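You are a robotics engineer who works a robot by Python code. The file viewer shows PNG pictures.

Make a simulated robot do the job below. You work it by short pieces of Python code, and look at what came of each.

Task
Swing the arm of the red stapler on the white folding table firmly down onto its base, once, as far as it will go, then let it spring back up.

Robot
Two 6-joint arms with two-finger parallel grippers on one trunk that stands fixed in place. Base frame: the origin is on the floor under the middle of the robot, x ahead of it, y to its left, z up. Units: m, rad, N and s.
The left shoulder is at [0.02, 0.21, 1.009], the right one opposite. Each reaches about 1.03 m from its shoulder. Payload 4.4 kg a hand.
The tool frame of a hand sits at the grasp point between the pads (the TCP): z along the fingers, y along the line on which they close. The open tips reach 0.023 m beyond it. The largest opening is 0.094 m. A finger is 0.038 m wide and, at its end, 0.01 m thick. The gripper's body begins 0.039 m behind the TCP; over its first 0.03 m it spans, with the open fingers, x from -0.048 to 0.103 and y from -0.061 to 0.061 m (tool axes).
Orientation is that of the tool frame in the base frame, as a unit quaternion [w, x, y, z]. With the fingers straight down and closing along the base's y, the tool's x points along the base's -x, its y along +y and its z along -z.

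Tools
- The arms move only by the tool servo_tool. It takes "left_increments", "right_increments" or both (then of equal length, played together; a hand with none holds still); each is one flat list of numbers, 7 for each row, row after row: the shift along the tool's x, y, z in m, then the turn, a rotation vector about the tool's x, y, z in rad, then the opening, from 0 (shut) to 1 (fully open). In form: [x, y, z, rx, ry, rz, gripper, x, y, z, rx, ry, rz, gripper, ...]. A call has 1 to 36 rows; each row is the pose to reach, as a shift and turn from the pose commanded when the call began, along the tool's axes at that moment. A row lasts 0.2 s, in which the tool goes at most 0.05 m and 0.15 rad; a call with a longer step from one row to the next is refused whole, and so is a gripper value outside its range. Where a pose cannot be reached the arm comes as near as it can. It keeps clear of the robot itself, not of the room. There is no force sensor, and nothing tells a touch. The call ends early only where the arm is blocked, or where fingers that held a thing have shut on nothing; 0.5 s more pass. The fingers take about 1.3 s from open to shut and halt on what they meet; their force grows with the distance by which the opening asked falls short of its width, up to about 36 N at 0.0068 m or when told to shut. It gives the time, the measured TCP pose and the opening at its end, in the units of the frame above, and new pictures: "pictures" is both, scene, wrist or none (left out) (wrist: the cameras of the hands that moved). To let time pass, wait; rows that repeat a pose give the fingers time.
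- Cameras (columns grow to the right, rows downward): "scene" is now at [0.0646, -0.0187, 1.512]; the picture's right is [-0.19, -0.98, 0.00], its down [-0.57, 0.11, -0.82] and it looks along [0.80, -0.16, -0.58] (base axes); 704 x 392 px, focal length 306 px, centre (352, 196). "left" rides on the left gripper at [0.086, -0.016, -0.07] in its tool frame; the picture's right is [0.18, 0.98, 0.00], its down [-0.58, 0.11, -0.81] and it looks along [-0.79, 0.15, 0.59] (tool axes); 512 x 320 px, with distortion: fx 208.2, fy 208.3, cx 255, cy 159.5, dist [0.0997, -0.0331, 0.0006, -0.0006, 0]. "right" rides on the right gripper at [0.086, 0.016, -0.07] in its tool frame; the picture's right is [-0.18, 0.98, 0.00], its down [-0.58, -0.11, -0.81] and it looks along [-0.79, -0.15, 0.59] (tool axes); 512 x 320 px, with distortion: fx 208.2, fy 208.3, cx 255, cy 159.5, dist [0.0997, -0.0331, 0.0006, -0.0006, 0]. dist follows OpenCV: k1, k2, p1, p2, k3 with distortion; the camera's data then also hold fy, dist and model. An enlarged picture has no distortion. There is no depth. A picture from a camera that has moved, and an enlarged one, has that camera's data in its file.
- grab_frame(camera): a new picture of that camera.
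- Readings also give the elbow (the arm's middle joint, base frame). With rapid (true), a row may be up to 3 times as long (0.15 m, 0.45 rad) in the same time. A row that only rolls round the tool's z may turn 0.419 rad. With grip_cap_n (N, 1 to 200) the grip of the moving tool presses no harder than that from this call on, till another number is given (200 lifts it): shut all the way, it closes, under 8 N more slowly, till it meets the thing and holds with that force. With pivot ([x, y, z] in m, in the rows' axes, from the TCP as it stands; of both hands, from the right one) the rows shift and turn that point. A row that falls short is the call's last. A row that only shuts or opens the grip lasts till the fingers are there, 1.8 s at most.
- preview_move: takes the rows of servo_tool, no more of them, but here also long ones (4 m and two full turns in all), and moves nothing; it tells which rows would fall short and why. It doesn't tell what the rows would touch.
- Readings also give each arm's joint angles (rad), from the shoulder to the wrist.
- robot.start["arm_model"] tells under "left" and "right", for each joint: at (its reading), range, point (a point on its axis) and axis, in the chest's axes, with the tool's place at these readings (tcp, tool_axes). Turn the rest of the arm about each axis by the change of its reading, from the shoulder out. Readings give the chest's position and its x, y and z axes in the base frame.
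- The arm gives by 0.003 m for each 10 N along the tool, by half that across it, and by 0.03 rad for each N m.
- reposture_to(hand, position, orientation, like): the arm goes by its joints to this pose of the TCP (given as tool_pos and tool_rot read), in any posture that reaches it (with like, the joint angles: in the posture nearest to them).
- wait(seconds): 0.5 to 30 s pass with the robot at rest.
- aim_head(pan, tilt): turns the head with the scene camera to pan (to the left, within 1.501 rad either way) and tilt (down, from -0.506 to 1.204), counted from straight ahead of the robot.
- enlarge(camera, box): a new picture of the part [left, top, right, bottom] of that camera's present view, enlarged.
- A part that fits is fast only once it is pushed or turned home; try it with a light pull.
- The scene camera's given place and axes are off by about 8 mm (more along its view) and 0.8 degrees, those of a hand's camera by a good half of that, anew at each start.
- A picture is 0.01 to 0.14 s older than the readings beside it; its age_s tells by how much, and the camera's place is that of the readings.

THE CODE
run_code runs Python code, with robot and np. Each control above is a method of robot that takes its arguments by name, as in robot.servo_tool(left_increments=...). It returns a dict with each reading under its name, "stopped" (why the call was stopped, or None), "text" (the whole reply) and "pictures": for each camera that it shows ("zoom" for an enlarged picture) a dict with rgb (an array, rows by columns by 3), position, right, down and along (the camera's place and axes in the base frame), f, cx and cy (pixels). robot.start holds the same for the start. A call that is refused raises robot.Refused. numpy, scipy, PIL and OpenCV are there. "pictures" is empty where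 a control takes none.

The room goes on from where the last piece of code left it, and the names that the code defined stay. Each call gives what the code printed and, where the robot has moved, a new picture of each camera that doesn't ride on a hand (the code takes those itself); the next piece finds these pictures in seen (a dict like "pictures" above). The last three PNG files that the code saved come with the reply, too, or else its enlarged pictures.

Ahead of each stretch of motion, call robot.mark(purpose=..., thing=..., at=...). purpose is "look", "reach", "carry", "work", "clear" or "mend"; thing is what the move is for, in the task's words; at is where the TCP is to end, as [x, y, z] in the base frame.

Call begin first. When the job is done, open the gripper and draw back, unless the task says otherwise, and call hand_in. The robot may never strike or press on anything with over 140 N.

Request:
begin()

```text
The code runs in /workdir/runs/start0.
t: 0.0
left_tool_pos: [0.6226, 0.1959, 1.0573]
left_tool_rot: [0.001, 0.04, 0.999, -0.002]
left_finger_gap: 0.0941
left_joint angles: [-0.257, 0.532, 0.0, 1.703, -0.394, 1.033, 0.401]
left_elbow: [0.284, 0.2771, 1.3885]
right_tool_pos: [0.5981, -0.3667, 1.0474]
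right_tool_rot: [0.0, 0.041, 0.999, 0.001]
right_finger_gap: 0.0939
right_joint angles: [0.016, 0.435, 0.0, 1.733, -0.417, 1.011, 0.295]
right_elbow: [0.2554, -0.3518, 1.3891]
chest position: [0.0001, 0.0003, 1.0091]
chest axes: [[1.0, 0.0, 0.0], [0.0, 1.0, 0.0], [0.0, 0.0, 1.0]]
head pan, tilt: [-0.194, 0.616]
at 0 s; pictures: scene
```

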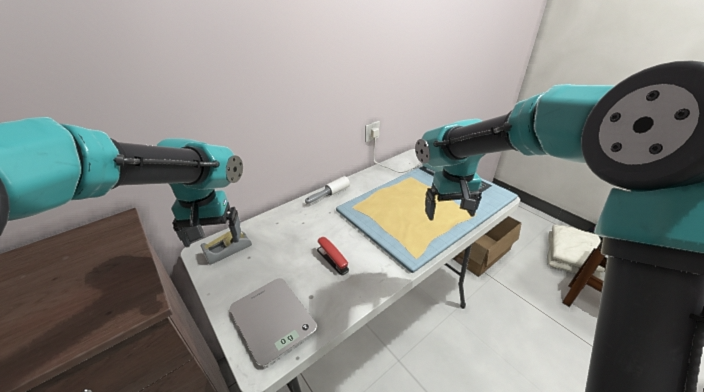

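```python
from PIL import Image
import json
print({k:(v if k not in('pictures','text') else '...') for k,v in robot.start.items()})
z=robot.enlarge(camera='scene',box=[290,220,380,290])
Z=z['pictures']['zoom']
print({k:v for k,v in Z.items() if k!='rgb'},Z['rgb'].shape)
Image.fromarray(Z['rgb']).save('z.png')
L=robot.grab_frame(camera='left')['pictures']['left']
R=robot.grab_frame(camera='right')['pictures']['right']
Image.fromarray(L['rgb']).resize((1024,640),Image.LANCZOS).save('l.png')
Image.fromarray(R['rgb']).resize((1024,640),Image.LANCZOS).save('r.png')
print({k:v for k,v in L.items() if k!='rgb'})
print({k:v for k,v in R.items() if k!='rgb'})
```

```text
{'stopped': None, 'text': '...', 't': 0.0, 'left_tool_pos': [0.6226, 0.1959, 1.0573], 'left_tool_rot': [0.001, 0.04, 0.999, -0.002], 'left_finger_gap': 0.0941, 'left_joint angles': [-0.257, 0.532, 0.0, 1.703, -0.394, 1.033, 0.401], 'left_elbow': [0.284, 0.2771, 1.3885], 'right_tool_pos': [0.5981, -0.3667, 1.0474], 'right_tool_rot': [0.0, 0.041, 0.999, 0.001], 'right_finger_gap': 0.0939, 'right_joint angles': [0.016, 0.435, 0.0, 1.733, -0.417, 1.011, 0.295], 'right_elbow': [0.2554, -0.3518, 1.3891], 'chest position': [0.0001, 0.0003, 1.0091], 'chest axes': [[1.0, 0.0, 0.0], [0.0, 1.0, 0.0], [0.0, 0.0, 1.0]], 'head pan, tilt': [-0.194, 0.616], 'pictures': '...', 'arm_model': {'left': {'at': [-0.25587, 0.53198, 0.0, 1.70379, -0.39479, 1.03306, 0.4009], 'range': [[-2.25147, 2.25147], [-1.46608, 2.05949], [0.0, 0.0], [0.03491, 2.56563], [-2.86234, 2.86234], [-2.00713, 2.00713], [-3.00197, 3.00197]], 'point': [[0.02, 0.1484, -0.1677], [0.02, 0.2096, 0.0], [0.0888, 0.2342, 0.1197], [0.2836, 0.2759, 0.3827], [0.3984, 0.2337, 0.3546], [0.6228, 0.1959, 0.2257], [0.6229, 0.1958, 0.1557]], 'axis': [[0.0, 0.3429, 0.9394], [0.253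, 0.9088, -0.3317], [0.0, 0.0, 0.0], [0.253, 0.9088, -0.3317], [-0.7614, 0.3986, 0.5113], [0.4632, 0.8863, -0.0013], [-0.0004, 0.0017, 1.0]], 'slides': [False, False, False, False, False, False, False], 'tcp': [0.6229, 0.1956, 0.0487], 'tool_axes': [[-0.9968, 0.0806, -0.0005], [0.0806, 0.9967, -0.0016], [0.0004, -0.0017, -1.0]]}, 'right': {'at': [0.01536, 0.43424, 0.0, 1.73224, -0.41678, 1.01037, 0.29461], 'range': [[-2.25147, 2.25147], [-1.46608, 2.05949], [0.0, 0.0], [0.03491, 2.56563], [-2.86234, 2.86234], [-2.00713, 2.00713], [-3.00197, 3.00197]], 'point': [[0.02, -0.1484, -0.1677], [0.02, -0.2096, 0.0], [0.079, -0.2541, 0.1192], [0.2539, -0.3525, 0.381], [0.375, -0.3431, 0.3498], [0.5985, -0.3667, 0.2159], [0.5985, -0.3667, 0.1459]], 'axis': [[0.0, 0.3429, -0.9394], [0.0154, 0.9393, 0.3429], [0.0, 0.0, 0.0], [0.0154, 0.9393, 0.3429], [0.8276, 0.1804, -0.5315], [-0.213, 0.977, 0.0], [0.0, 0.0, -1.0]], 'slides': [False, False, False, False, False, False, False], 'tcp': [0.5985, -0.3667, 0.0389], 'tool_axes': [[-0.9968, 0.0799, 0.0], [0.0799, 0.9968, 0.0], [0.0, 0.0, -1.0]]}}}
{'position': array([ 0.0646, -0.0187,  1.512 ]), 'right': array([-0.193 , -0.9812,  0.    ]), 'down': array([-0.5673,  0.1116, -0.8159]), 'along': array([ 0.8006, -0.1575, -0.5781]), 'f': 1713.8, 'cx': 447.2, 'cy': -134.4, 'age_s': 0.09} (392, 704, 3)
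{'position': array([0.5365, 0.1887, 1.1267]), 'right': array([-1.047e-01,  9.945e-01, -7.000e-04]), 'down': array([0.5872, 0.0623, 0.8071]), 'along': array([ 0.8027,  0.0841, -0.5904]), 'f': 208.2, 'cx': 255.0, 'cy': 159.5, 'fy': 208.3, 'dist': array([ 0.0997, -0.0331,  0.0006, -0.0006,  0.    ]), 'model': 'radial', 'age_s': 0.089}
{'position': array([ 0.5163, -0.3428,  1.1167]), 'right': array([ 0.2622,  0.965 , -0.001 ]), 'down': array([ 0.5725, -0.1547,  0.8052]), 'along': array([ 0.7768, -0.2118, -0.593 ]), 'f': 208.2, 'cx': 255.0, 'cy': 159.5, 'fy': 208.3, 'dist': array([ 0.0997, -0.0331,  0.0006, -0.0006,  0.    ]), 'model': 'radial', 'age_s': 0.1}
at 0 s; pictures: z.png, l.png, r.png
```

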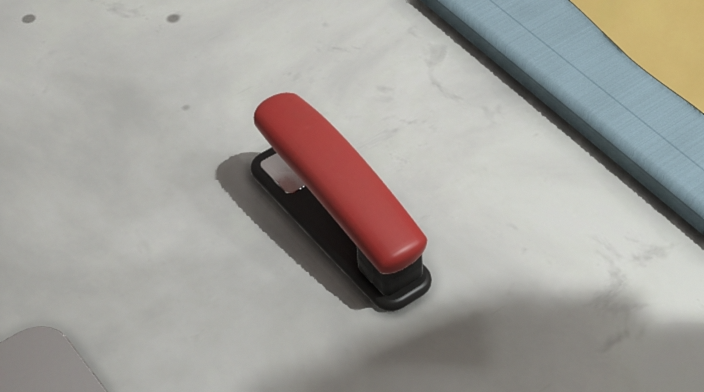

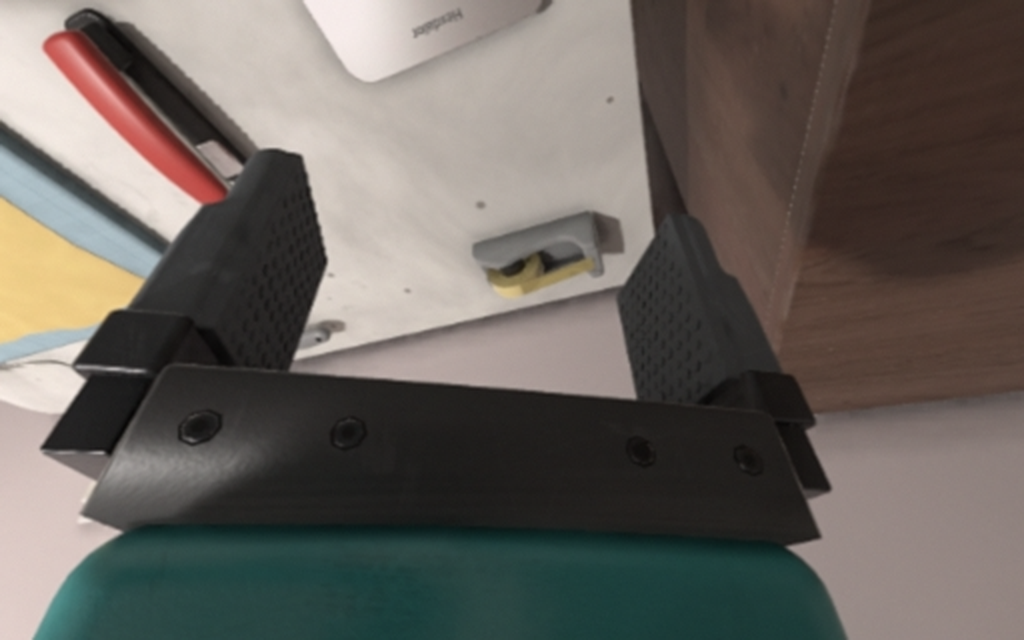

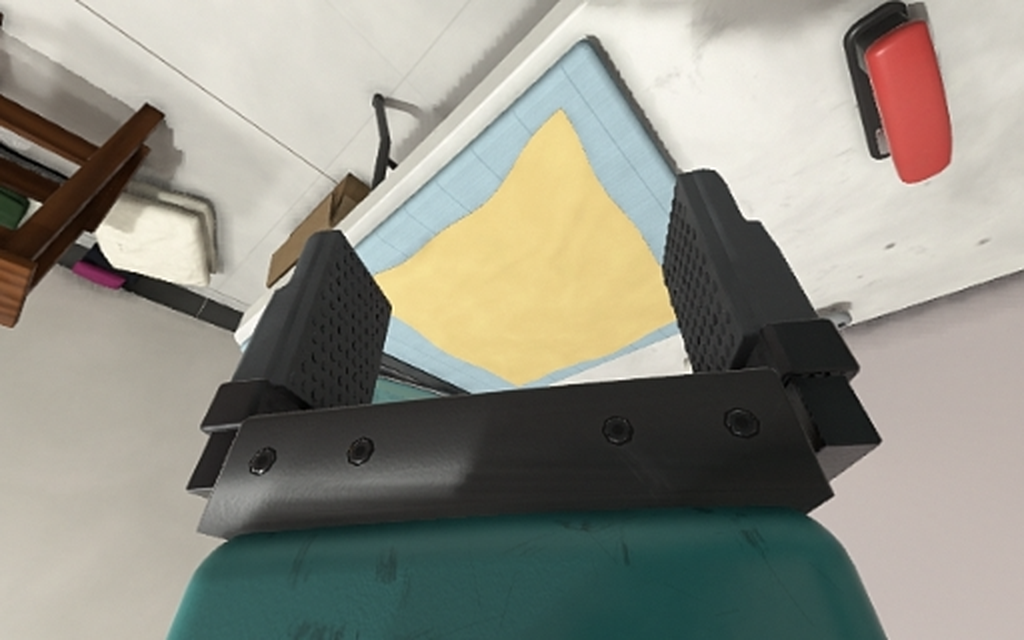

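```python
ZL=robot.enlarge(camera='left',box=[0,0,176,110])['pictures']['zoom']
ZR=robot.enlarge(camera='right',box=[350,0,510,100])['pictures']['zoom']
ZS=robot.enlarge(camera='scene',box=[300,230,364,280])['pictures']['zoom']
for n,p in (('zl',ZL),('zr',ZR),('zs',ZS)):
    print(n,{k:v for k,v in p.items() if k!='rgb'},p['rgb'].shape)
    im=Image.fromarray(p['rgb']); im.resize((im.width*2,im.height*2),Image.LANCZOS).save(n+'.png')
```

```text
zl {'position': array([0.5365, 0.1887, 1.1267]), 'right': array([-1.047e-01,  9.945e-01, -7.000e-04]), 'down': array([0.5872, 0.0623, 0.8071]), 'along': array([ 0.8027,  0.0841, -0.5904]), 'f': 631.0, 'cx': 729.7, 'cy': 460.0, 'age_s': 0.089} (320, 512, 3)
zr {'position': array([ 0.5163, -0.3428,  1.1167]), 'right': array([ 0.2622,  0.965 , -0.001 ]), 'down': array([ 0.5725, -0.1547,  0.8052]), 'along': array([ 0.7768, -0.2118, -0.593 ]), 'f': 694.9, 'cx': -293.2, 'cy': 505.5, 'age_s': 0.1} (320, 512, 3)
zs {'position': array([ 0.0646, -0.0187,  1.512 ]), 'right': array([-0.193 , -0.9812,  0.    ]), 'down': array([-0.5673,  0.1116, -0.8159]), 'along': array([ 0.8006, -0.1575, -0.5781]), 'f': 2399.3, 'cx': 508.8, 'cy': -266.6, 'age_s': 0.09} (392, 704, 3)
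at 0 s; pictures: zl.png, zr.png, zs.png
```

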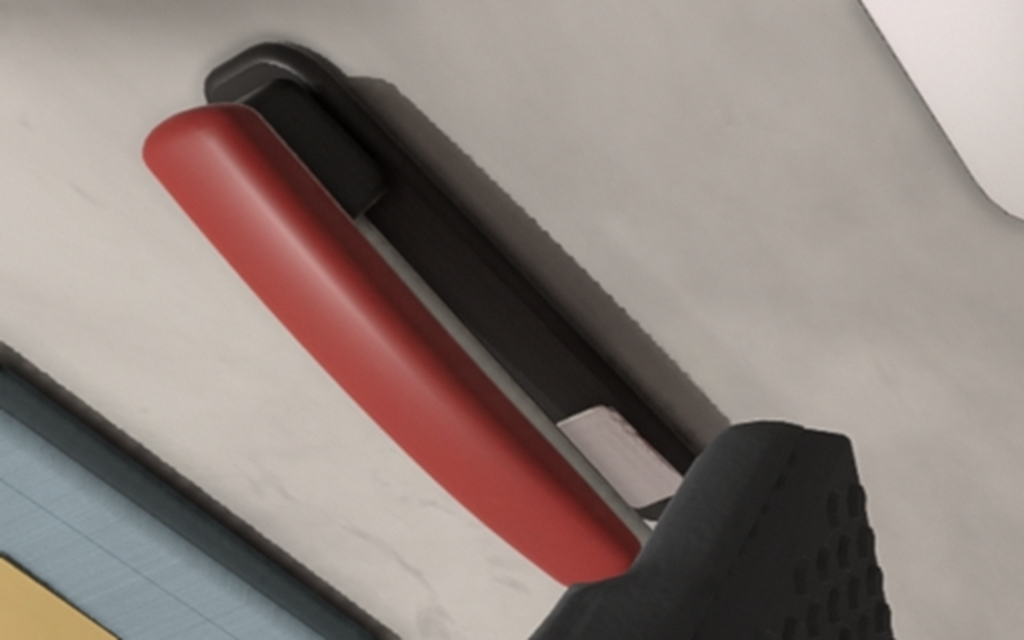

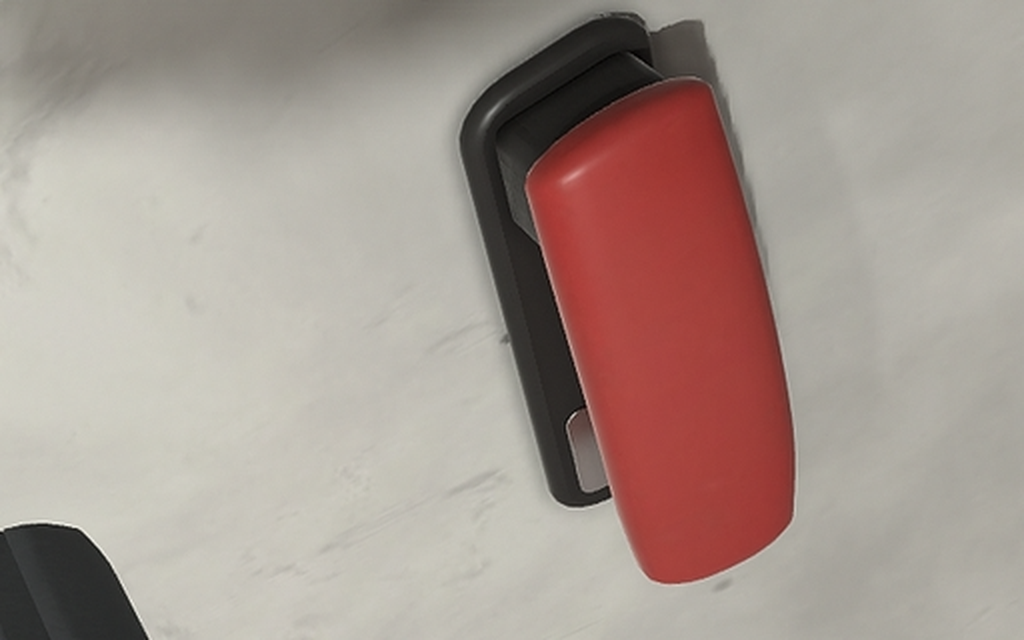

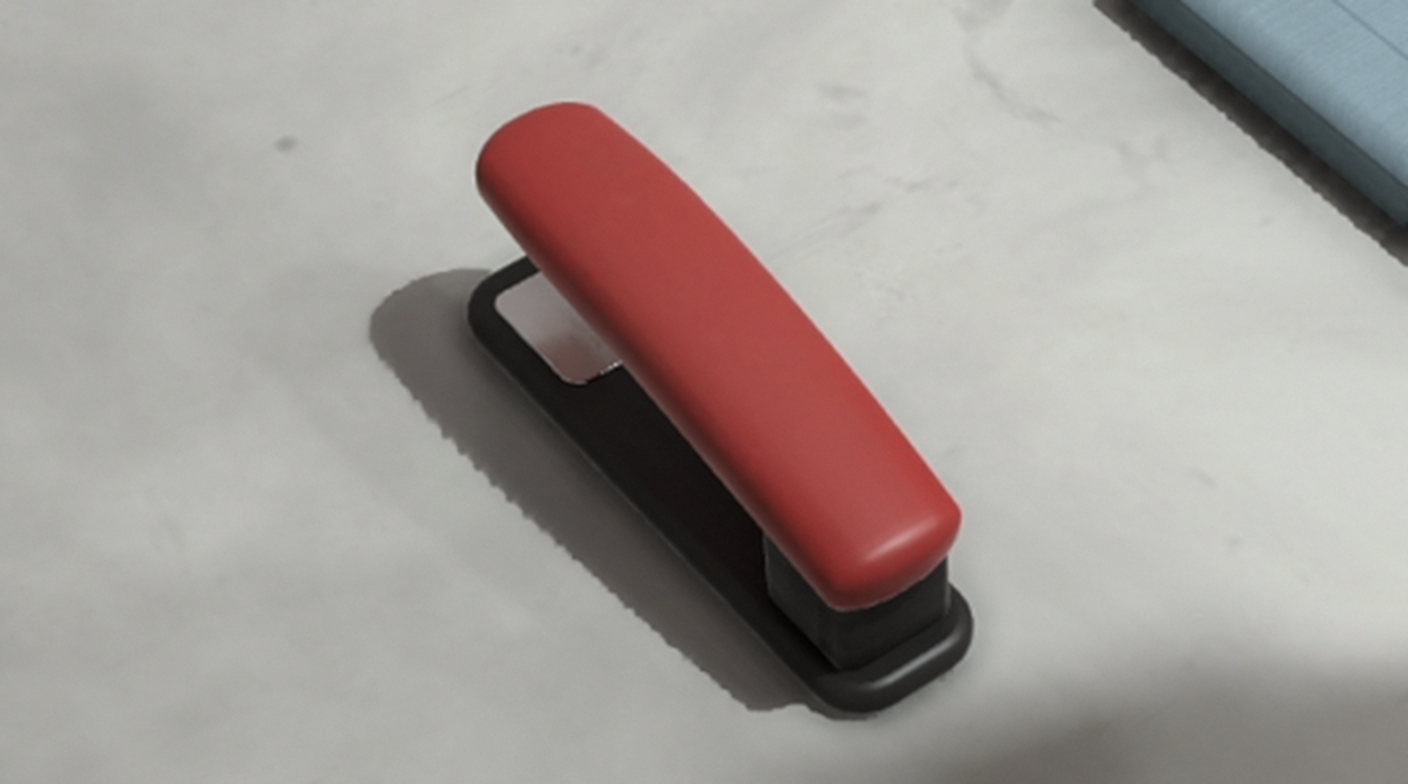

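```python
import cv2
def ray(p,u,v):
    if 'dist' in p and p.get('dist') is not None:
        K=np.array([[p['f'],0,p['cx']],[0,p.get('fy',p['f']),p['cy']],[0,0,1]])
        x,y=cv2.undistortPoints(np.array([[[u,v]]],float),K,np.array(p['dist']))[0,0]
    else:
        x,y=(u-p['cx'])/p['f'],(v-p['cy'])/p['f']
    d=x*np.array(p['right'])+y*np.array(p['down'])+np.array(p['along'])
    return np.array(p['position']),d/np.linalg.norm(d)
def tri(*rs):
    A=np.zeros((3,3));b=np.zeros(3)
    for o,d in rs:
        M=np.eye(3)-np.outer(d,d);A+=M;b+=M@o
    X=np.linalg.solve(A,b)
    return X.round(4),[round(float(np.linalg.norm(np.cross(X-o,d))),4) for o,d in rs]
def onz(r,z):
    o,d=r;return (o+d*(z-o[2])/d[2]).round(4)
def proj(p,X):
    X=np.atleast_2d(X)-p['position']
    c=np.stack([X@p['right'],X@p['down'],X@p['along']],1)
    if p.get('dist') is not None:
        K=np.array([[p['f'],0,p['cx']],[0,p.get('fy',p['f']),p['cy']],[0,0,1]])
        return cv2.projectPoints(c,np.zeros(3),np.zeros(3),K,np.array(p['dist']))[0][:,0]
    return np.stack([c[:,0]/c[:,2]*p['f']+p['cx'],c[:,1]/c[:,2]*p['f']+p['cy']],1)
print('speck near nose',tri(ray(ZS,286/2,144/2),ray(ZR,722/2,585/2)))
print('speck 2',tri(ray(Z,173,18),ray(R,890/2,245/2)))
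print('speck 3',tri(ray(Z,28,19),ray(R,983/2,241/2),ray(L,407/2,291/2)))
print('speck 3',tri(ray(Z,28,19),ray(R,983/2,241/2)))
print('anvil rear-left corner',tri(ray(ZS,575/2,384/2),ray(ZL,606/2,405/2)))
print('anvil front-left corner',tri(ray(ZS,495/2,300/2),ray(ZL,688/2,482/2)))
print('block rear left bottom',tri(ray(ZS,840/2,670/2),ray(ZL,285/2,79/2),ray(ZR,625/2,52/2)))
print('block rear right bottom',tri(ray(ZS,948/2,612/2),ray(ZR,497/2,135/2)))
print('red nose mid',tri(ray(ZS,520/2,117/2),ray(ZR,730/2,568/2)))
print('red rear mid',tri(ray(ZS,905/2,560/2),ray(ZR,620/2,120/2),ray(ZL,185/2,120/2)))
```

```text
speck near nose (array([ 0.8963, -0.0101,  0.7417]), [0.0012, 0.0012])
speck 2 (array([ 0.9867, -0.0075,  0.741 ]), [0.0022, 0.0022])
speck 3 (array([1.0093, 0.0905, 0.7393]), [0.0009, 0.0019, 0.0012])
speck 3 (array([1.01  , 0.0912, 0.738 ]), [0.0013, 0.0013])
anvil rear-left corner (array([ 0.7997, -0.0654,  0.7488]), [0.0023, 0.0023])
anvil front-left corner (array([ 0.8288, -0.051 ,  0.7475]), [0.0028, 0.0028])
block rear left bottom (array([ 0.7096, -0.1084,  0.7503]), [0.0022, 0.0032, 0.0011])
block rear right bottom (array([ 0.7201, -0.133 ,  0.7541]), [0.0004, 0.0004])
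red nose mid (array([ 0.8332, -0.0608,  0.7986]), [0.0013, 0.0013])
red rear mid (array([ 0.7112, -0.1211,  0.7761]), [0.004, 0.0008, 0.0043])
at 0 s; pictures: none, as the robot has not moved
```

```python
from scipy.spatial.transform import Rotation as Rot
def Rq(q): return Rot.from_quat([q[1],q[2],q[3],q[0]]).as_matrix()
s=robot.start
Rr=Rq(s['right_tool_rot']);pr=np.array(s['right_tool_pos'])
def toolplane(p,u,v,y):
    o,d=ray(p,u,v);o=Rr.T@(o-pr);d=Rr.T@d
    return (o+d*(y-o[1])/d[1]).round(4)
for uv in [(678,175),(663,265),(690,360),(714,172),(740,345)]:
    print(uv,toolplane(R,uv[0]/2,uv[1]/2,0.047))
for uv in [(340,232),(392,305),(375,400),(305,400)]:
    print(uv,toolplane(R,uv[0]/2,uv[1]/2,-0.047))
print('base outline scene')
for uv in [(468,315),(490,355),(640,520),(800,680),(860,712),(920,685),(972,635)]:
    print(onz(ray(ZS,uv[0]/2,uv[1]/2),0.743))
print('base outline right')
for uv in [(460,145),(500,310),(550,490),(580,506),(530,52),(610,14)]:
    print(onz(ray(ZR,uv[0]/2,uv[1]/2),0.743))
print('base outline left')
for uv in [(205,85),(270,42),(345,75),(520,265),(700,452)]:
    print(onz(ray(ZL,uv[0]/2,uv[1]/2),0.743))
def red(p):
    a=p['rgb'].astype(int);return (a[...,0]-a[...,1]>35)&(a[...,0]-a[...,2]>35)&(abs(a[...,1]-a[...,2])<25)
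th=np.radians(27);ax=np.array([np.cos(th),np.sin(th),0]);lat=np.array([-np.sin(th),np.cos(th),0])
O=np.array([0.7125,-0.121,0])
def hull(views,svals):
  for sv in svals:
    l,zz=np.meshgrid(np.arange(-.04,.04,.0005),np.arange(.74,.84,.0005))
    P=O+sv*ax+l.reshape(-1,1)*lat+zz.reshape(-1,1)*np.array([0,0,1])
    ok=np.ones(len(P),bool)
    for p in views:
        m=red(p);uv=np.round(proj(p,P)).astype(int)
        ins=(uv[:,0]>=0)&(uv[:,0]<m.shape[1])&(uv[:,1]>=0)&(uv[:,1]<m.shape[0])
        k=np.ones(len(P),bool);k[ins]=m[uv[ins,1],uv[ins,0]];ok&=k
    if ok.any(): print(round(sv,3),'lat',l.ravel()[ok].min().round(4),l.ravel()[ok].max().round(4),'z',zz.ravel()[ok].min().round(4),zz.ravel()[ok].max().round(4),'c',l.ravel()[ok].mean().round(4),zz.ravel()[ok].mean().round(4))
hull([ZS,ZR,ZL],np.arange(-.01,.15,.01))
F=robot.enlarge(camera='right',box=[110,95,230,215])['pictures']['zoom']
Image.fromarray(F['rgb']).resize((1024,640),Image.LANCZOS).save('f.png')
```

```text
(678, 175) [0.0113 0.047  0.0245]
(663, 265) [-0.0217  0.047   0.0243]
(690, 360) [-0.0228  0.047  -0.01  ]
(714, 172) [0.0268 0.047  0.0035]
(740, 345) [ 0.01    0.047  -0.0259]
(340, 232) [ 0.0096 -0.047   0.0241]
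(392, 305) [-0.0264 -0.047   0.0251]
(375, 400) [-0.0289 -0.047  -0.0111]
(305, 400) [ 0.0018 -0.047  -0.0253]
base outline scene
[ 0.8337 -0.0457  0.743 ]
[ 0.8206 -0.0492  0.743 ]
[ 0.7667 -0.0754  0.743 ]
[ 0.7175 -0.1018  0.743 ]
[ 0.7069 -0.1125  0.743 ]
[ 0.7115 -0.1257  0.743 ]
[ 0.7223 -0.1385  0.743 ]
base outline right
[ 0.7269 -0.1343  0.743 ]
[ 0.7753 -0.1109  0.743 ]
[ 0.8403 -0.0778  0.743 ]
[ 0.8489 -0.067   0.743 ]
[ 0.7089 -0.1249  0.743 ]
[ 0.7051 -0.11    0.743 ]
base outline left
[ 0.7135 -0.1342  0.743 ]
[ 0.7008 -0.1101  0.743 ]
[ 0.7069 -0.0951  0.743 ]
[ 0.7555 -0.0732  0.743 ]
[ 0.8161 -0.0432  0.743 ]
-0.01 lat 0.028 0.0395 z 0.74 0.7515 c 0.0355 0.744
0.0 lat -0.015 0.0135 z 0.771 0.7995 c 0.0018 0.7819
0.01 lat -0.017 0.0155 z 0.758 0.802 c -0.0002 0.7774
0.02 lat -0.018 0.039 z 0.7475 0.834 c -0.0009 0.7763
0.03 lat -0.018 0.038 z 0.7465 0.8355 c -0.0012 0.7781
0.04 lat -0.0185 0.0395 z 0.748 0.8395 c -0.0009 0.7804
0.05 lat -0.0185 0.0395 z 0.75 0.8395 c -0.0009 0.7824
0.06 lat -0.019 0.0395 z 0.752 0.8395 c -0.0008 0.7843
0.07 lat -0.019 0.039 z 0.753 0.8395 c -0.0012 0.7853
0.08 lat -0.019 0.038 z 0.7545 0.8395 c -0.0015 0.7863
0.09 lat -0.019 0.0355 z 0.7555 0.8395 c -0.0017 0.7868
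0.1 lat -0.019 0.016 z 0.7565 0.815 c -0.0017 0.7872
0.11 lat -0.04 0.0155 z 0.758 0.8395 c -0.0043 0.791
0.12 lat -0.04 0.0145 z 0.7585 0.8395 c -0.0084 0.7967
0.13 lat -0.04 0.013 z 0.76 0.8395 c -0.0127 0.8041
0.14 lat -0.04 0.015 z 0.763 0.8395 c -0.0208 0.8258
at 0 s; pictures: f.png
```

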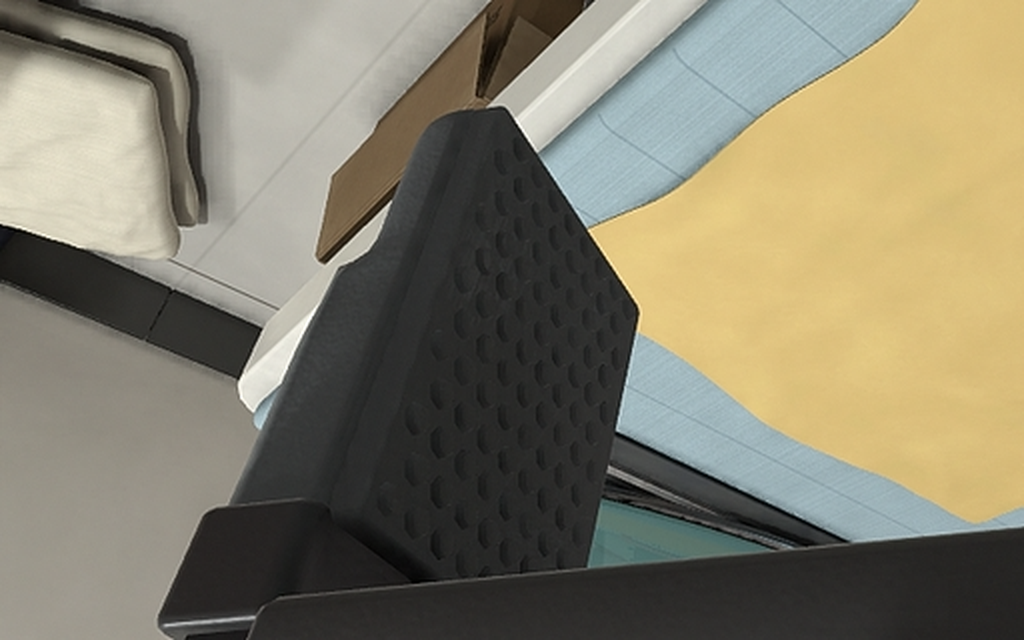

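```python
def Rdown(h):
    x=-np.array([np.cos(h),np.sin(h),0]);z=np.array([0,0,-1.]);return np.stack([x,np.cross(z,x),z],1)
cmd_p=pr.copy();cmd_R=Rr.copy()
def rows(ps,Rs,gs):
    out=[]
    for p,Rm,g in zip(ps,Rs,gs):
        out+=list(cmd_R.T@(p-cmd_p))+list(Rot.from_matrix(cmd_R.T@Rm).as_rotvec())+[g]
    return [float(v) for v in out]
Rt=Rdown(th-np.pi/2)
hov=O+0.118*ax-0.0015*lat+np.array([0,0,0.872])
N=16
t=np.arange(1,N+1)/N;u=3*t**2-2*t**3
C=0.75*hov+0.25*pr;C[2]=1.0
ps=[(1-a)**2*pr+2*a*(1-a)*C+a*a*hov for a in u]
rv=Rot.from_matrix(Rr.T@Rt).as_rotvec()
Rs=[Rr@Rot.from_rotvec(rv*a).as_matrix() for a in u]
gs=[max(0,1-(i+1)/10) for i in range(N)]
print(np.linalg.norm(np.diff([pr]+ps,axis=0),axis=1).round(3),hov)
rw=rows(ps,Rs,gs)
pv=robot.preview_move(right_increments=rw);print(pv['text'])
```

```text
[0.006 0.018 0.027 0.033 0.038 0.04  0.041 0.039 0.037 0.034 0.03  0.026
 0.021 0.016 0.01  0.004] [ 0.81831976 -0.06876563  0.872     ]
every row is in reach
at 0 s; pictures: scene
```

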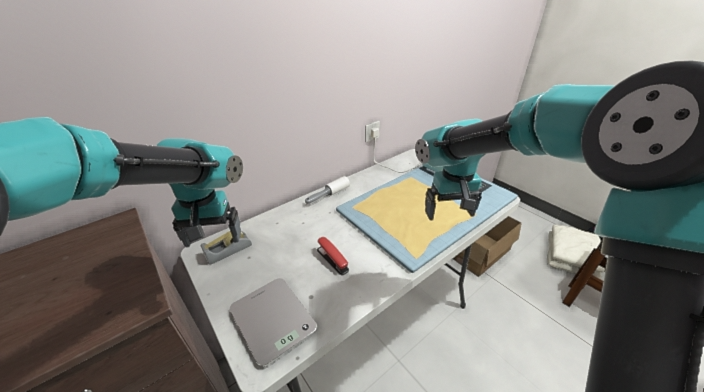

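```python
robot.mark(purpose='reach',thing='arm of the red stapler',at=[float(v) for v in hov])
r=robot.servo_tool(right_increments=rw,pictures='both')
cmd_p=hov.copy();cmd_R=Rt.copy()
print(r['text'])
R1=r['pictures']['right']
Image.fromarray(R1['rgb']).resize((1024,640),Image.LANCZOS).save('r.png')
ZS1=robot.enlarge(camera='scene',box=[280,200,380,280])['pictures']['zoom']
Image.fromarray(ZS1['rgb']).resize((1408,784),Image.LANCZOS).save('zs.png')
L1=robot.grab_frame(camera='left')['pictures']['left']
Image.fromarray(L1['rgb']).resize((1024,640),Image.LANCZOS).save('l.png')
```

```text
t: 3.6
left_tool_pos: [0.6226, 0.1959, 1.0572]
left_tool_rot: [0.001, 0.04, 0.999, -0.002]
left_finger_gap: 0.0941
left_joint angles: [-0.257, 0.532, 0.0, 1.703, -0.394, 1.033, 0.401]
left_elbow: [0.284, 0.2771, 1.3885]
right_tool_pos: [0.8191, -0.0683, 0.871]
right_tool_rot: [-0.001, 0.522, 0.853, -0.001]
right_finger_gap: 0.0
right_joint angles: [-0.262, 1.237, 0.0, 0.848, -0.367, 1.178, 1.522]
right_elbow: [0.4635, -0.1378, 1.1538]
right joints allow a turn about the tool's z of: [1.396, -4.538]
chest position: [0.0001, 0.0003, 1.0091]
chest axes: [[1.0, 0.0, 0.0], [0.0, 1.0, 0.0], [0.0, 0.0, 1.0]]
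head pan, tilt: [-0.194, 0.616]
at 4 s; pictures: scene, r.png, zs.png, l.png
```

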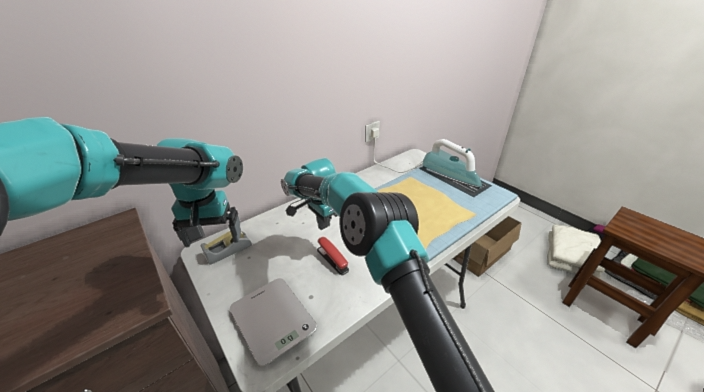

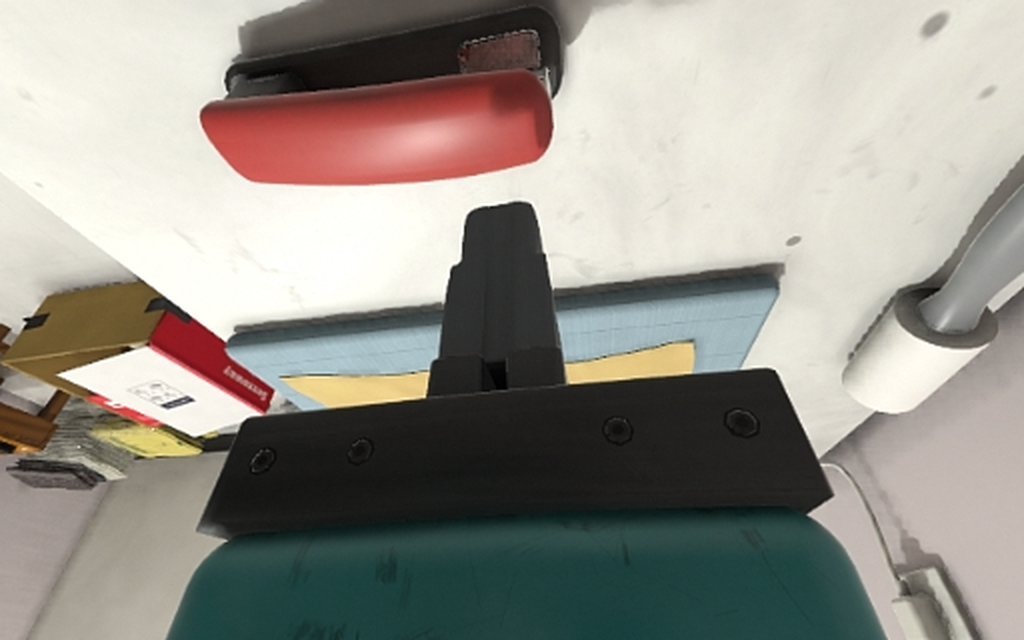

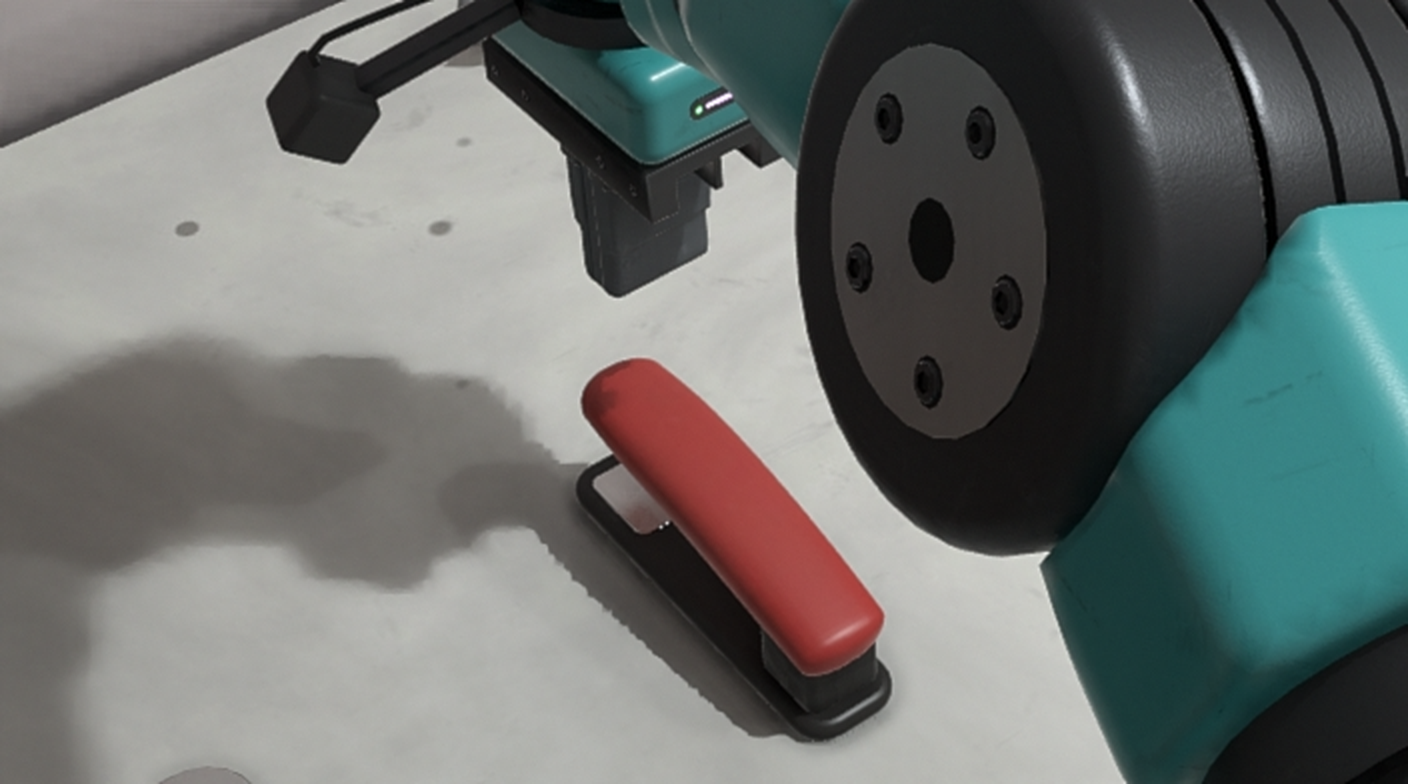

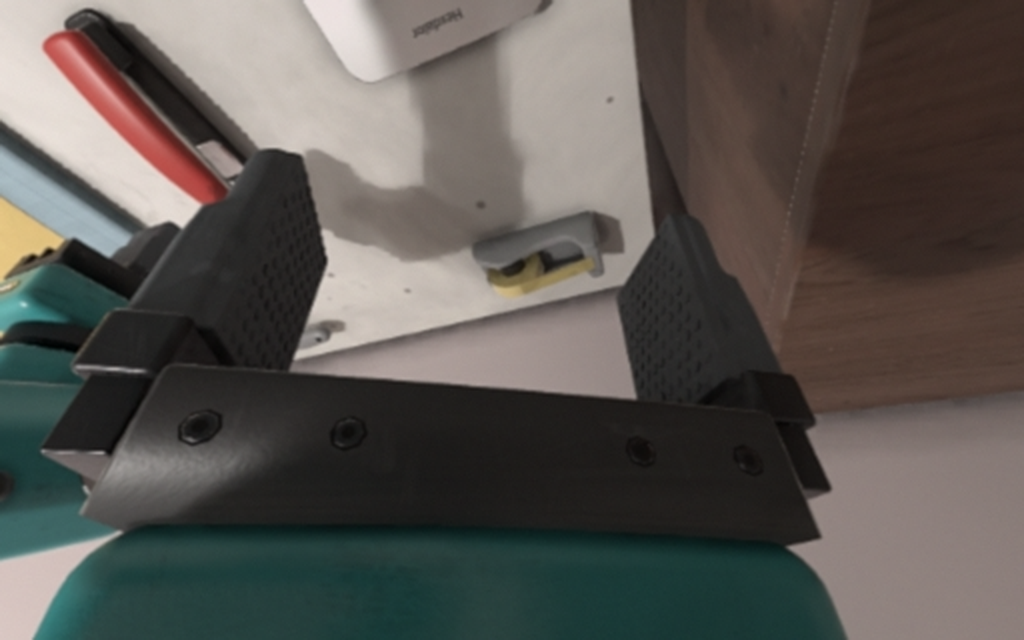

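```python
def sl(X): X=np.array(X);return np.array([(X-O)@ax,(X-O)@lat,X[2]]).round(4)
print('tcp',sl(r['right_tool_pos']))
for uv in [(615,296),(707,252),(587,272)]: print('tip',sl(onz(ray(ZS1,uv[0]/2,uv[1]/2),0.848)))
ZR1=robot.enlarge(camera='right',box=[90,0,300,120])['pictures']['zoom']
Image.fromarray(ZR1['rgb']).resize((1024,640),Image.LANCZOS).save('zr.png')
ZR2=robot.enlarge(camera='right',box=[215,0,295,60])['pictures']['zoom']
Image.fromarray(ZR2['rgb']).resize((1024,640),Image.LANCZOS).save('zr2.png')
for n,a,b in [('anvil RL',(575,384),(462,43)),('anvil FL',(495,300),(537,29))]:
    X,e=tri(ray(ZS,a[0]/2,a[1]/2),ray(R1,b[0]/2,b[1]/2));print(n,sl(X),e)
print('speck',tri(ray(ZR,722/2,585/2),ray(R1,793/2,241/2)), tri(ray(R,890/2,245/2),ray(R1,934/2,24/2)))
hull([ZS,ZR,ZR1],np.arange(0,.15,.01))
```

```text
tcp [ 0.1189 -0.0014  0.871 ]
tip [0.1178 0.0045 0.848 ]
tip [ 0.1172 -0.0321  0.848 ]
tip [0.1335 0.0052 0.848 ]
anvil RL [0.1028 0.0124 0.7511] [0.0031, 0.0031]
anvil FL [0.1331 0.0128 0.7531] [0.0027, 0.0027]
speck (array([ 0.8759, -0.0492,  0.8162]), [0.0398, 0.0398]) (array([ 0.9828, -0.0078,  0.7389]), [0.002, 0.002])
0.0 lat -0.014 0.0395 z 0.771 0.8395 c 0.0046 0.7846
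0.01 lat -0.0165 0.0395 z 0.758 0.8395 c 0.0008 0.7779
0.02 lat -0.0175 0.0395 z 0.7465 0.8395 c 0.0001 0.7772
0.03 lat -0.0175 0.0395 z 0.74 0.8395 c -0.0005 0.7776
0.04 lat -0.0175 0.0395 z 0.74 0.8395 c -0.0008 0.7789
0.05 lat -0.018 0.0395 z 0.74 0.8395 c -0.0007 0.7809
0.06 lat -0.018 0.0395 z 0.7405 0.8395 c -0.0007 0.7824
0.07 lat -0.018 0.039 z 0.74 0.8395 c -0.0011 0.7833
0.08 lat -0.018 0.038 z 0.7435 0.8395 c -0.0013 0.7843
0.09 lat -0.018 0.0355 z 0.7425 0.8395 c -0.0015 0.785
0.1 lat -0.04 0.016 z 0.744 0.8395 c -0.0017 0.7859
0.11 lat -0.04 0.0155 z 0.747 0.8395 c -0.0039 0.7882
0.12 lat -0.04 0.0145 z 0.747 0.8395 c -0.0067 0.7902
0.13 lat -0.04 0.013 z 0.7465 0.8395 c -0.0076 0.7881
0.14 lat -0.04 -0.0245 z 0.8245 0.8395 c -0.0348 0.8345
at 4 s; pictures: zr.png, zr2.png
```

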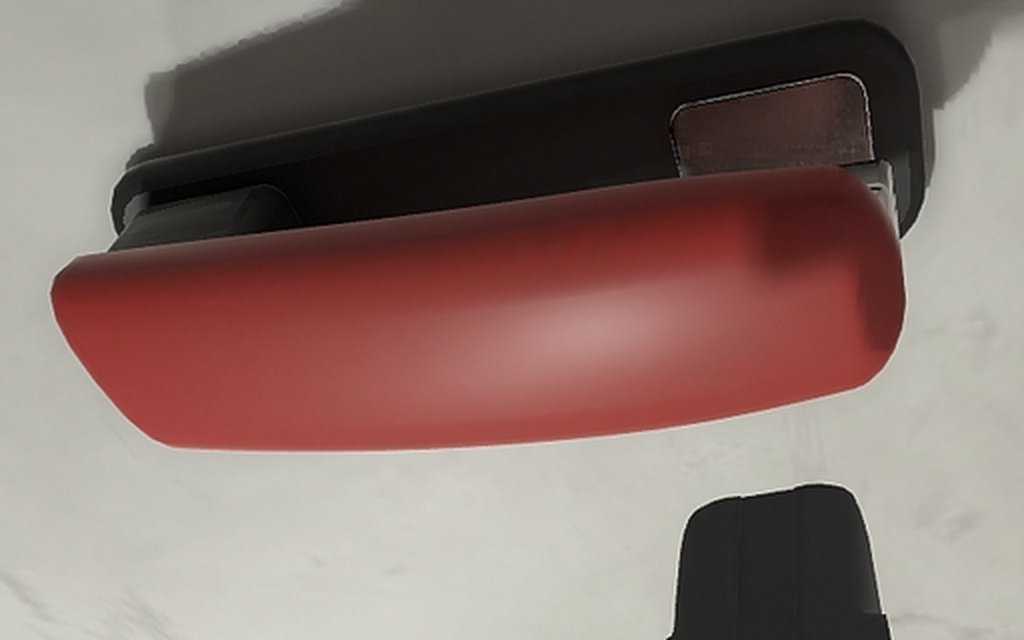

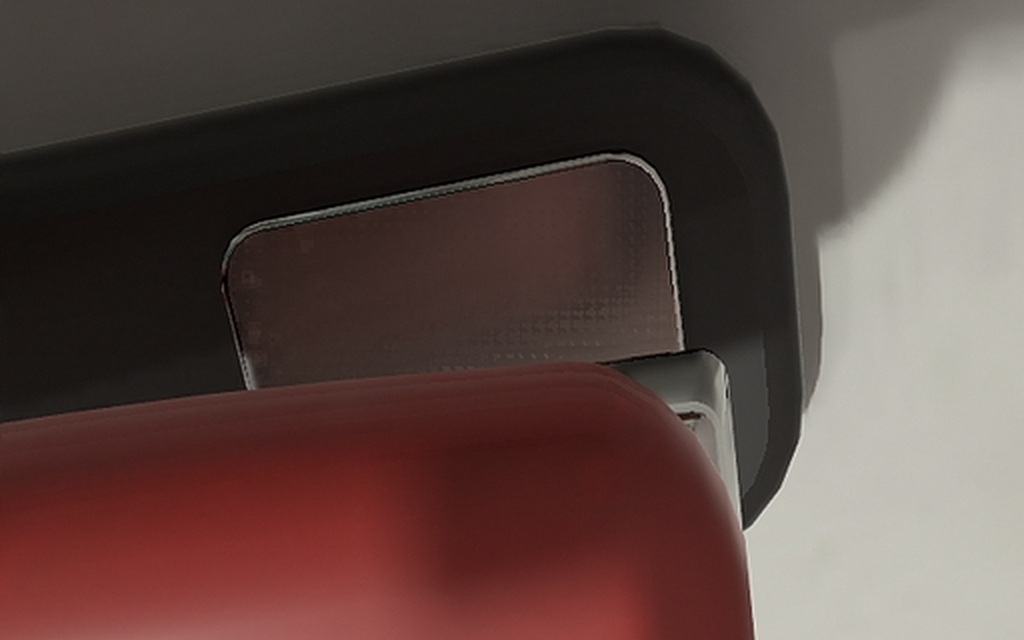

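```python
from scipy.optimize import least_squares
Rl=Rq(s['left_tool_rot']);pl=np.array(s['left_tool_pos'])
Rr1=Rq(r['right_tool_rot']);pr1=np.array(r['right_tool_pos'])
def adj(p,d):
    M=np.stack([p['right'],p['down'],p['along']],1);q=dict(p)
    q['position']=p['position']+M@d[:3];M2=M@Rot.from_rotvec(d[3:]).as_matrix()
    q['right'],q['down'],q['along']=M2.T;return q
# (camera id, picture, u, v)
pts={
'sp1':[(0,ZS,143,72),(2,ZR,361,292.5)],
'sp2':[(0,ZS1,220,114),(2,R,445,122.5),(2,R1,467,12)],
'sp3':[(0,ZS1,93.5,114.5),(2,R,491.5,120.5),(1,L,203.5,145.5)],
'sp4':[(0,ZS1,231.5,71),(2,R,430.5,138),(2,R1,494,46),(1,L,165,137)],
'aRL':[(0,ZS,287.5,192),(1,ZL,303,202.5),(2,ZR2,117,117)],
'aFL':[(0,ZS,247.5,150),(2,ZR2,325,82)],
'bRL':[(0,ZS,420,335),(1,ZL,142.5,39.5),(2,ZR,312.5,26)],
'bRR':[(0,ZS,474,306),(2,ZR,248.5,67.5)],
}
names=list(pts)
X0=[tri(*[ray(p,u_,v_) for c,p,u_,v_ in pts[n]]) for n in names];print(list(zip(names,X0)))
def res(x):
    d=x[:18].reshape(3,6);xa,xb=x[18:20];P=x[20:].reshape(-1,3);out=[]
    for n,X in zip(names,P):
        for c,p,u_,v_ in pts[n]:
            dist=np.linalg.norm(X-p['position']);sg=max(0.7,p['f']*0.001/dist)
            out+=list((proj(adj(p,d[c]),X)[0]-[u_,v_])/sg)
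    fo=[(2,R,pr,Rr,[xa,.047,.023],339,87.5,2),(2,R,pr,Rr,[xb,.047,.023],331.5,132.5,2),(2,R,pr,Rr,[xa,-.047,.023],170,116,2),(2,R,pr,Rr,[xb,-.047,.023],196,152.5,2),
        (1,L,pl,Rl,[xa,-.047,.023],151,77.5,2),(1,L,pl,Rl,[xb,-.047,.023],163.5,131,2),(1,L,pl,Rl,[xa,.047,.023],333,107,2),(1,L,pl,Rl,[xb,.047,.023],308.5,147.5,2),
        (0,ZS1,pr1,Rr1,[xa,-.009,.023],307.5,148,2.5),(0,ZS1,pr1,Rr1,[xb,-.009,.023],353.5,126,2.5),(2,ZR1,pr1,Rr1,[xa,0,.023],384,246,4)]
    for c,p,o,Rm,q,u_,v_,sg in fo: out+=list((proj(adj(p,d[c]),o+Rm@np.array(q))[0]-[u_,v_])/sg)
    out+=list(d[0]/([.006,.006,.01]+[.01]*3))+list(d[1]/([.004]*3+[.007]*3))+list(d[2]/([.004]*3+[.007]*3))
    return np.array(out)
sol=least_squares(res,np.r_[np.zeros(18),.015,-.02,np.concatenate([a for a,_ in X0])],loss='soft_l1',x_scale=0.01)
D=sol.x[:18].reshape(3,6);print(D.round(4),sol.x[18:20].round(4));print(sol.fun.round(1))
for n,X in zip(names,sol.x[20:].reshape(-1,3)):print(n,X.round(4),sl(X))
aS,aL,aR,aR1=adj(ZS,D[0]),adj(ZL,D[1]),adj(ZR,D[2]),adj(ZR1,D[2])
print('nose',sl(tri(ray(aS,260,58.5),ray(aR,365,284),ray(aR1,452,145))[0]))
def hull2(views,svals):
  for sv in svals:
    l,zz=np.meshgrid(np.arange(-.03,.03,.0005),np.arange(.76,.825,.0005))
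    P=O+sv*ax+l.reshape(-1,1)*lat+zz.reshape(-1,1)*np.array([0,0,1]);ok=np.ones(len(P),bool)
    for p in views:
        m=red(p);uv=np.round(proj(p,P)).astype(int)
        ins=(uv[:,0]>=0)&(uv[:,0]<m.shape[1])&(uv[:,1]>=0)&(uv[:,1]<m.shape[0])
        k=np.zeros(len(P),bool);k[ins]=m[uv[ins,1],uv[ins,0]];ok&=k
    if ok.any(): print(round(sv,3),'lat',l.ravel()[ok].min().round(4),l.ravel()[ok].max().round(4),'ztop',zz.ravel()[ok].max().round(4))
hull2([aS,aR,aR1],np.arange(-.01,.15,.01))
print('base L',[sl(onz(ray(aS,a/2,b/2),0.743)) for a,b in [(490,355),(640,520),(800,680)]])
print('base R',[sl(onz(ray(aR,a/2,b/2),0.743)) for a,b in [(460,145),(500,310),(550,490)]])
print('base front',sl(onz(ray(aR1,460,70),0.743)))
```

```text
[('sp1', (array([ 0.8963, -0.0101,  0.7417]), [0.0012, 0.0012])), ('sp2', (array([ 0.9834, -0.0078,  0.7411]), [0.004, 0.001, 0.0039])), ('sp3', (array([1.0093, 0.0904, 0.7393]), [0.0008, 0.0019, 0.0012])), ('sp4', (array([ 1.0266, -0.0205,  0.7375]), [0.0125, 0.0084, 0.0041, 0.0249])), ('aRL', (array([ 0.7976, -0.0635,  0.7506]), [0.0035, 0.0015, 0.0023])), ('aFL', (array([ 0.8245, -0.0495,  0.7541]), [0.0024, 0.0024])), ('bRL', (array([ 0.7096, -0.1084,  0.7503]), [0.0022, 0.0032, 0.0011])), ('bRR', (array([ 0.7201, -0.133 ,  0.7541]), [0.0004, 0.0004]))]
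[[-0.0024  0.0027  0.0042 -0.0068 -0.0028  0.0081]
 [ 0.0042  0.0009  0.0016  0.0066  0.0014  0.0032]
 [-0.0021 -0.0012 -0.0057  0.006   0.0068 -0.0004]] [ 0.0172 -0.0183]
[-0.  -0.2 -0.  -0.1  0.1  0.3  0.1  0.2  0.1  0.1  0.1 -0.4  0.1  0.1
  0.3 -1.8  0.2  0.2 -0.  -0.1 -0.1 -0.2 -0.2 16.6 -0.8 -0.1 -0.1 -0.5
  0.3  0.4 -0.1  0.1  0.   0.1  0.6  0.4  0.1  0.1  0.2  0.2 -0.3 -0.6
 -0.2 -0.4  0.1 -0.1 -0.3  1.2 -0.5 -1.6 -0.7 -0.7 -0.   0.4  0.2 -0.2
  0.2 -0.  -0.3  0.2  0.4  0.4 -0.1  0.2  0.5  0.6 -0.4  0.4  0.4 -0.7
 -0.3  0.8  1.1  0.2  0.4  0.9  0.2  0.5 -0.5 -0.3 -1.4  0.9  1.  -0.1]
sp1 [ 0.8904 -0.0028  0.7387] [0.2122 0.0245 0.7387]
sp2 [ 9.801e-01 -6.000e-04  7.383e-01] [ 0.2931 -0.0142  0.7383]
sp3 [1.0008 0.0967 0.7383] [0.3557 0.063  0.7383]
sp4 [ 1.03   -0.0135  0.7398] [ 0.3317 -0.0484  0.7398]
aRL [ 0.7945 -0.0577  0.7471] [0.1018 0.0192 0.7471]
aFL [ 0.8222 -0.0441  0.7474] [0.1327 0.0187 0.7474]
bRL [ 0.7055 -0.1017  0.7468] [0.0025 0.0204 0.7468]
bRR [ 0.7169 -0.1251  0.7472] [ 0.002  -0.0057  0.7472]
nose [0.1356 0.0071 0.7936]
0.0 lat -0.008 0.0225 ztop 0.783
0.01 lat -0.01 0.0235 ztop 0.795
0.02 lat -0.0105 0.024 ztop 0.8065
0.03 lat -0.011 0.024 ztop 0.814
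0.04 lat -0.011 0.0245 ztop 0.816
0.05 lat -0.011 0.0245 ztop 0.819
0.06 lat -0.011 0.025 ztop 0.8205
0.07 lat -0.011 0.0245 ztop 0.8215
0.08 lat -0.0115 0.025 ztop 0.822
0.09 lat -0.0115 0.025 ztop 0.822
0.1 lat -0.011 0.025 ztop 0.819
0.11 lat -0.0105 0.0245 ztop 0.813
0.12 lat -0.01 0.0235 ztop 0.8055
0.13 lat -0.008 0.021 ztop 0.7975
base L [array([0.1234, 0.0263, 0.743 ]), array([0.0641, 0.0276, 0.743 ]), array([0.0089, 0.0265, 0.743 ])]
base R [array([ 0.002 , -0.0117,  0.743 ]), array([ 0.056 , -0.0125,  0.743 ]), array([ 0.1293, -0.0121,  0.743 ])]
base front [0.1419 0.0057 0.743 ]
at 4 s; pictures: none, as the robot has not moved
```

```python
PP=O+0.1155*ax+0.007*lat
zs=[0.865,0.852,0.839,0.828,0.820,0.813,0.806,0.800,0.794,0.790]
w=[0.2,0.6,0.92,1,1,1,1,1,1,1]
ps=[np.r_[(hov+(PP-hov)*a)[:2],z_] for a,z_ in zip(w,zs)]
robot.mark(purpose='work',thing='arm of the red stapler',at=[float(v) for v in ps[-1]])
r2=robot.servo_tool(right_increments=rows(ps,[Rt]*len(ps),[0]*len(ps)),pictures='wrist')
print(r2['stopped']);print(r2['text'])
cmd_p=ps[-1].copy()
print('cmd',sl(cmd_p),'meas',sl(r2['right_tool_pos']))
def looks():
    a=robot.enlarge(camera='left',box=[0,0,176,110])['pictures']['zoom']
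    b=robot.enlarge(camera='right',box=[50,20,320,180])['pictures']['zoom']
    c=robot.enlarge(camera='scene',box=[300,230,364,280])['pictures']['zoom']
    for n,p in (('zl',a),('zr',b),('zs',c)):
        im=Image.fromarray(p['rgb']); im.resize((im.width*2,im.height*2),Image.LANCZOS).save(n+'.png')
    return a,b,c
V2=looks()
```

```text
None
t: 5.8
left_tool_pos: [0.6222, 0.1959, 1.0575]
left_tool_rot: [0.002, 0.04, 0.999, -0.002]
left_finger_gap: 0.0941
left_joint angles: [-0.257, 0.532, 0.0, 1.703, -0.394, 1.033, 0.401]
left_elbow: [0.284, 0.2771, 1.3885]
right_tool_pos: [0.8143, -0.0623, 0.806]
right_tool_rot: [0.001, 0.521, 0.854, 0.001]
right_finger_gap: 0.0
right_joint angles: [-0.243, 1.299, 0.0, 0.901, -0.389, 1.063, 1.55]
right_elbow: [0.4677, -0.1368, 1.13]
right joints allow a turn about the tool's z of: [1.396, -4.538]
chest position: [-0.0003, 0.0003, 1.0091]
chest axes: [[1.0, 0.0, 0.0004], [0.0, 1.0, -0.0001], [-0.0004, 0.0001, 1.0]]
head pan, tilt: [-0.194, 0.616]
cmd [0.1155 0.007  0.79  ] meas [0.1174 0.0061 0.806 ]
at 6 s; pictures: scene, zl.png, zr.png, zs.png
```

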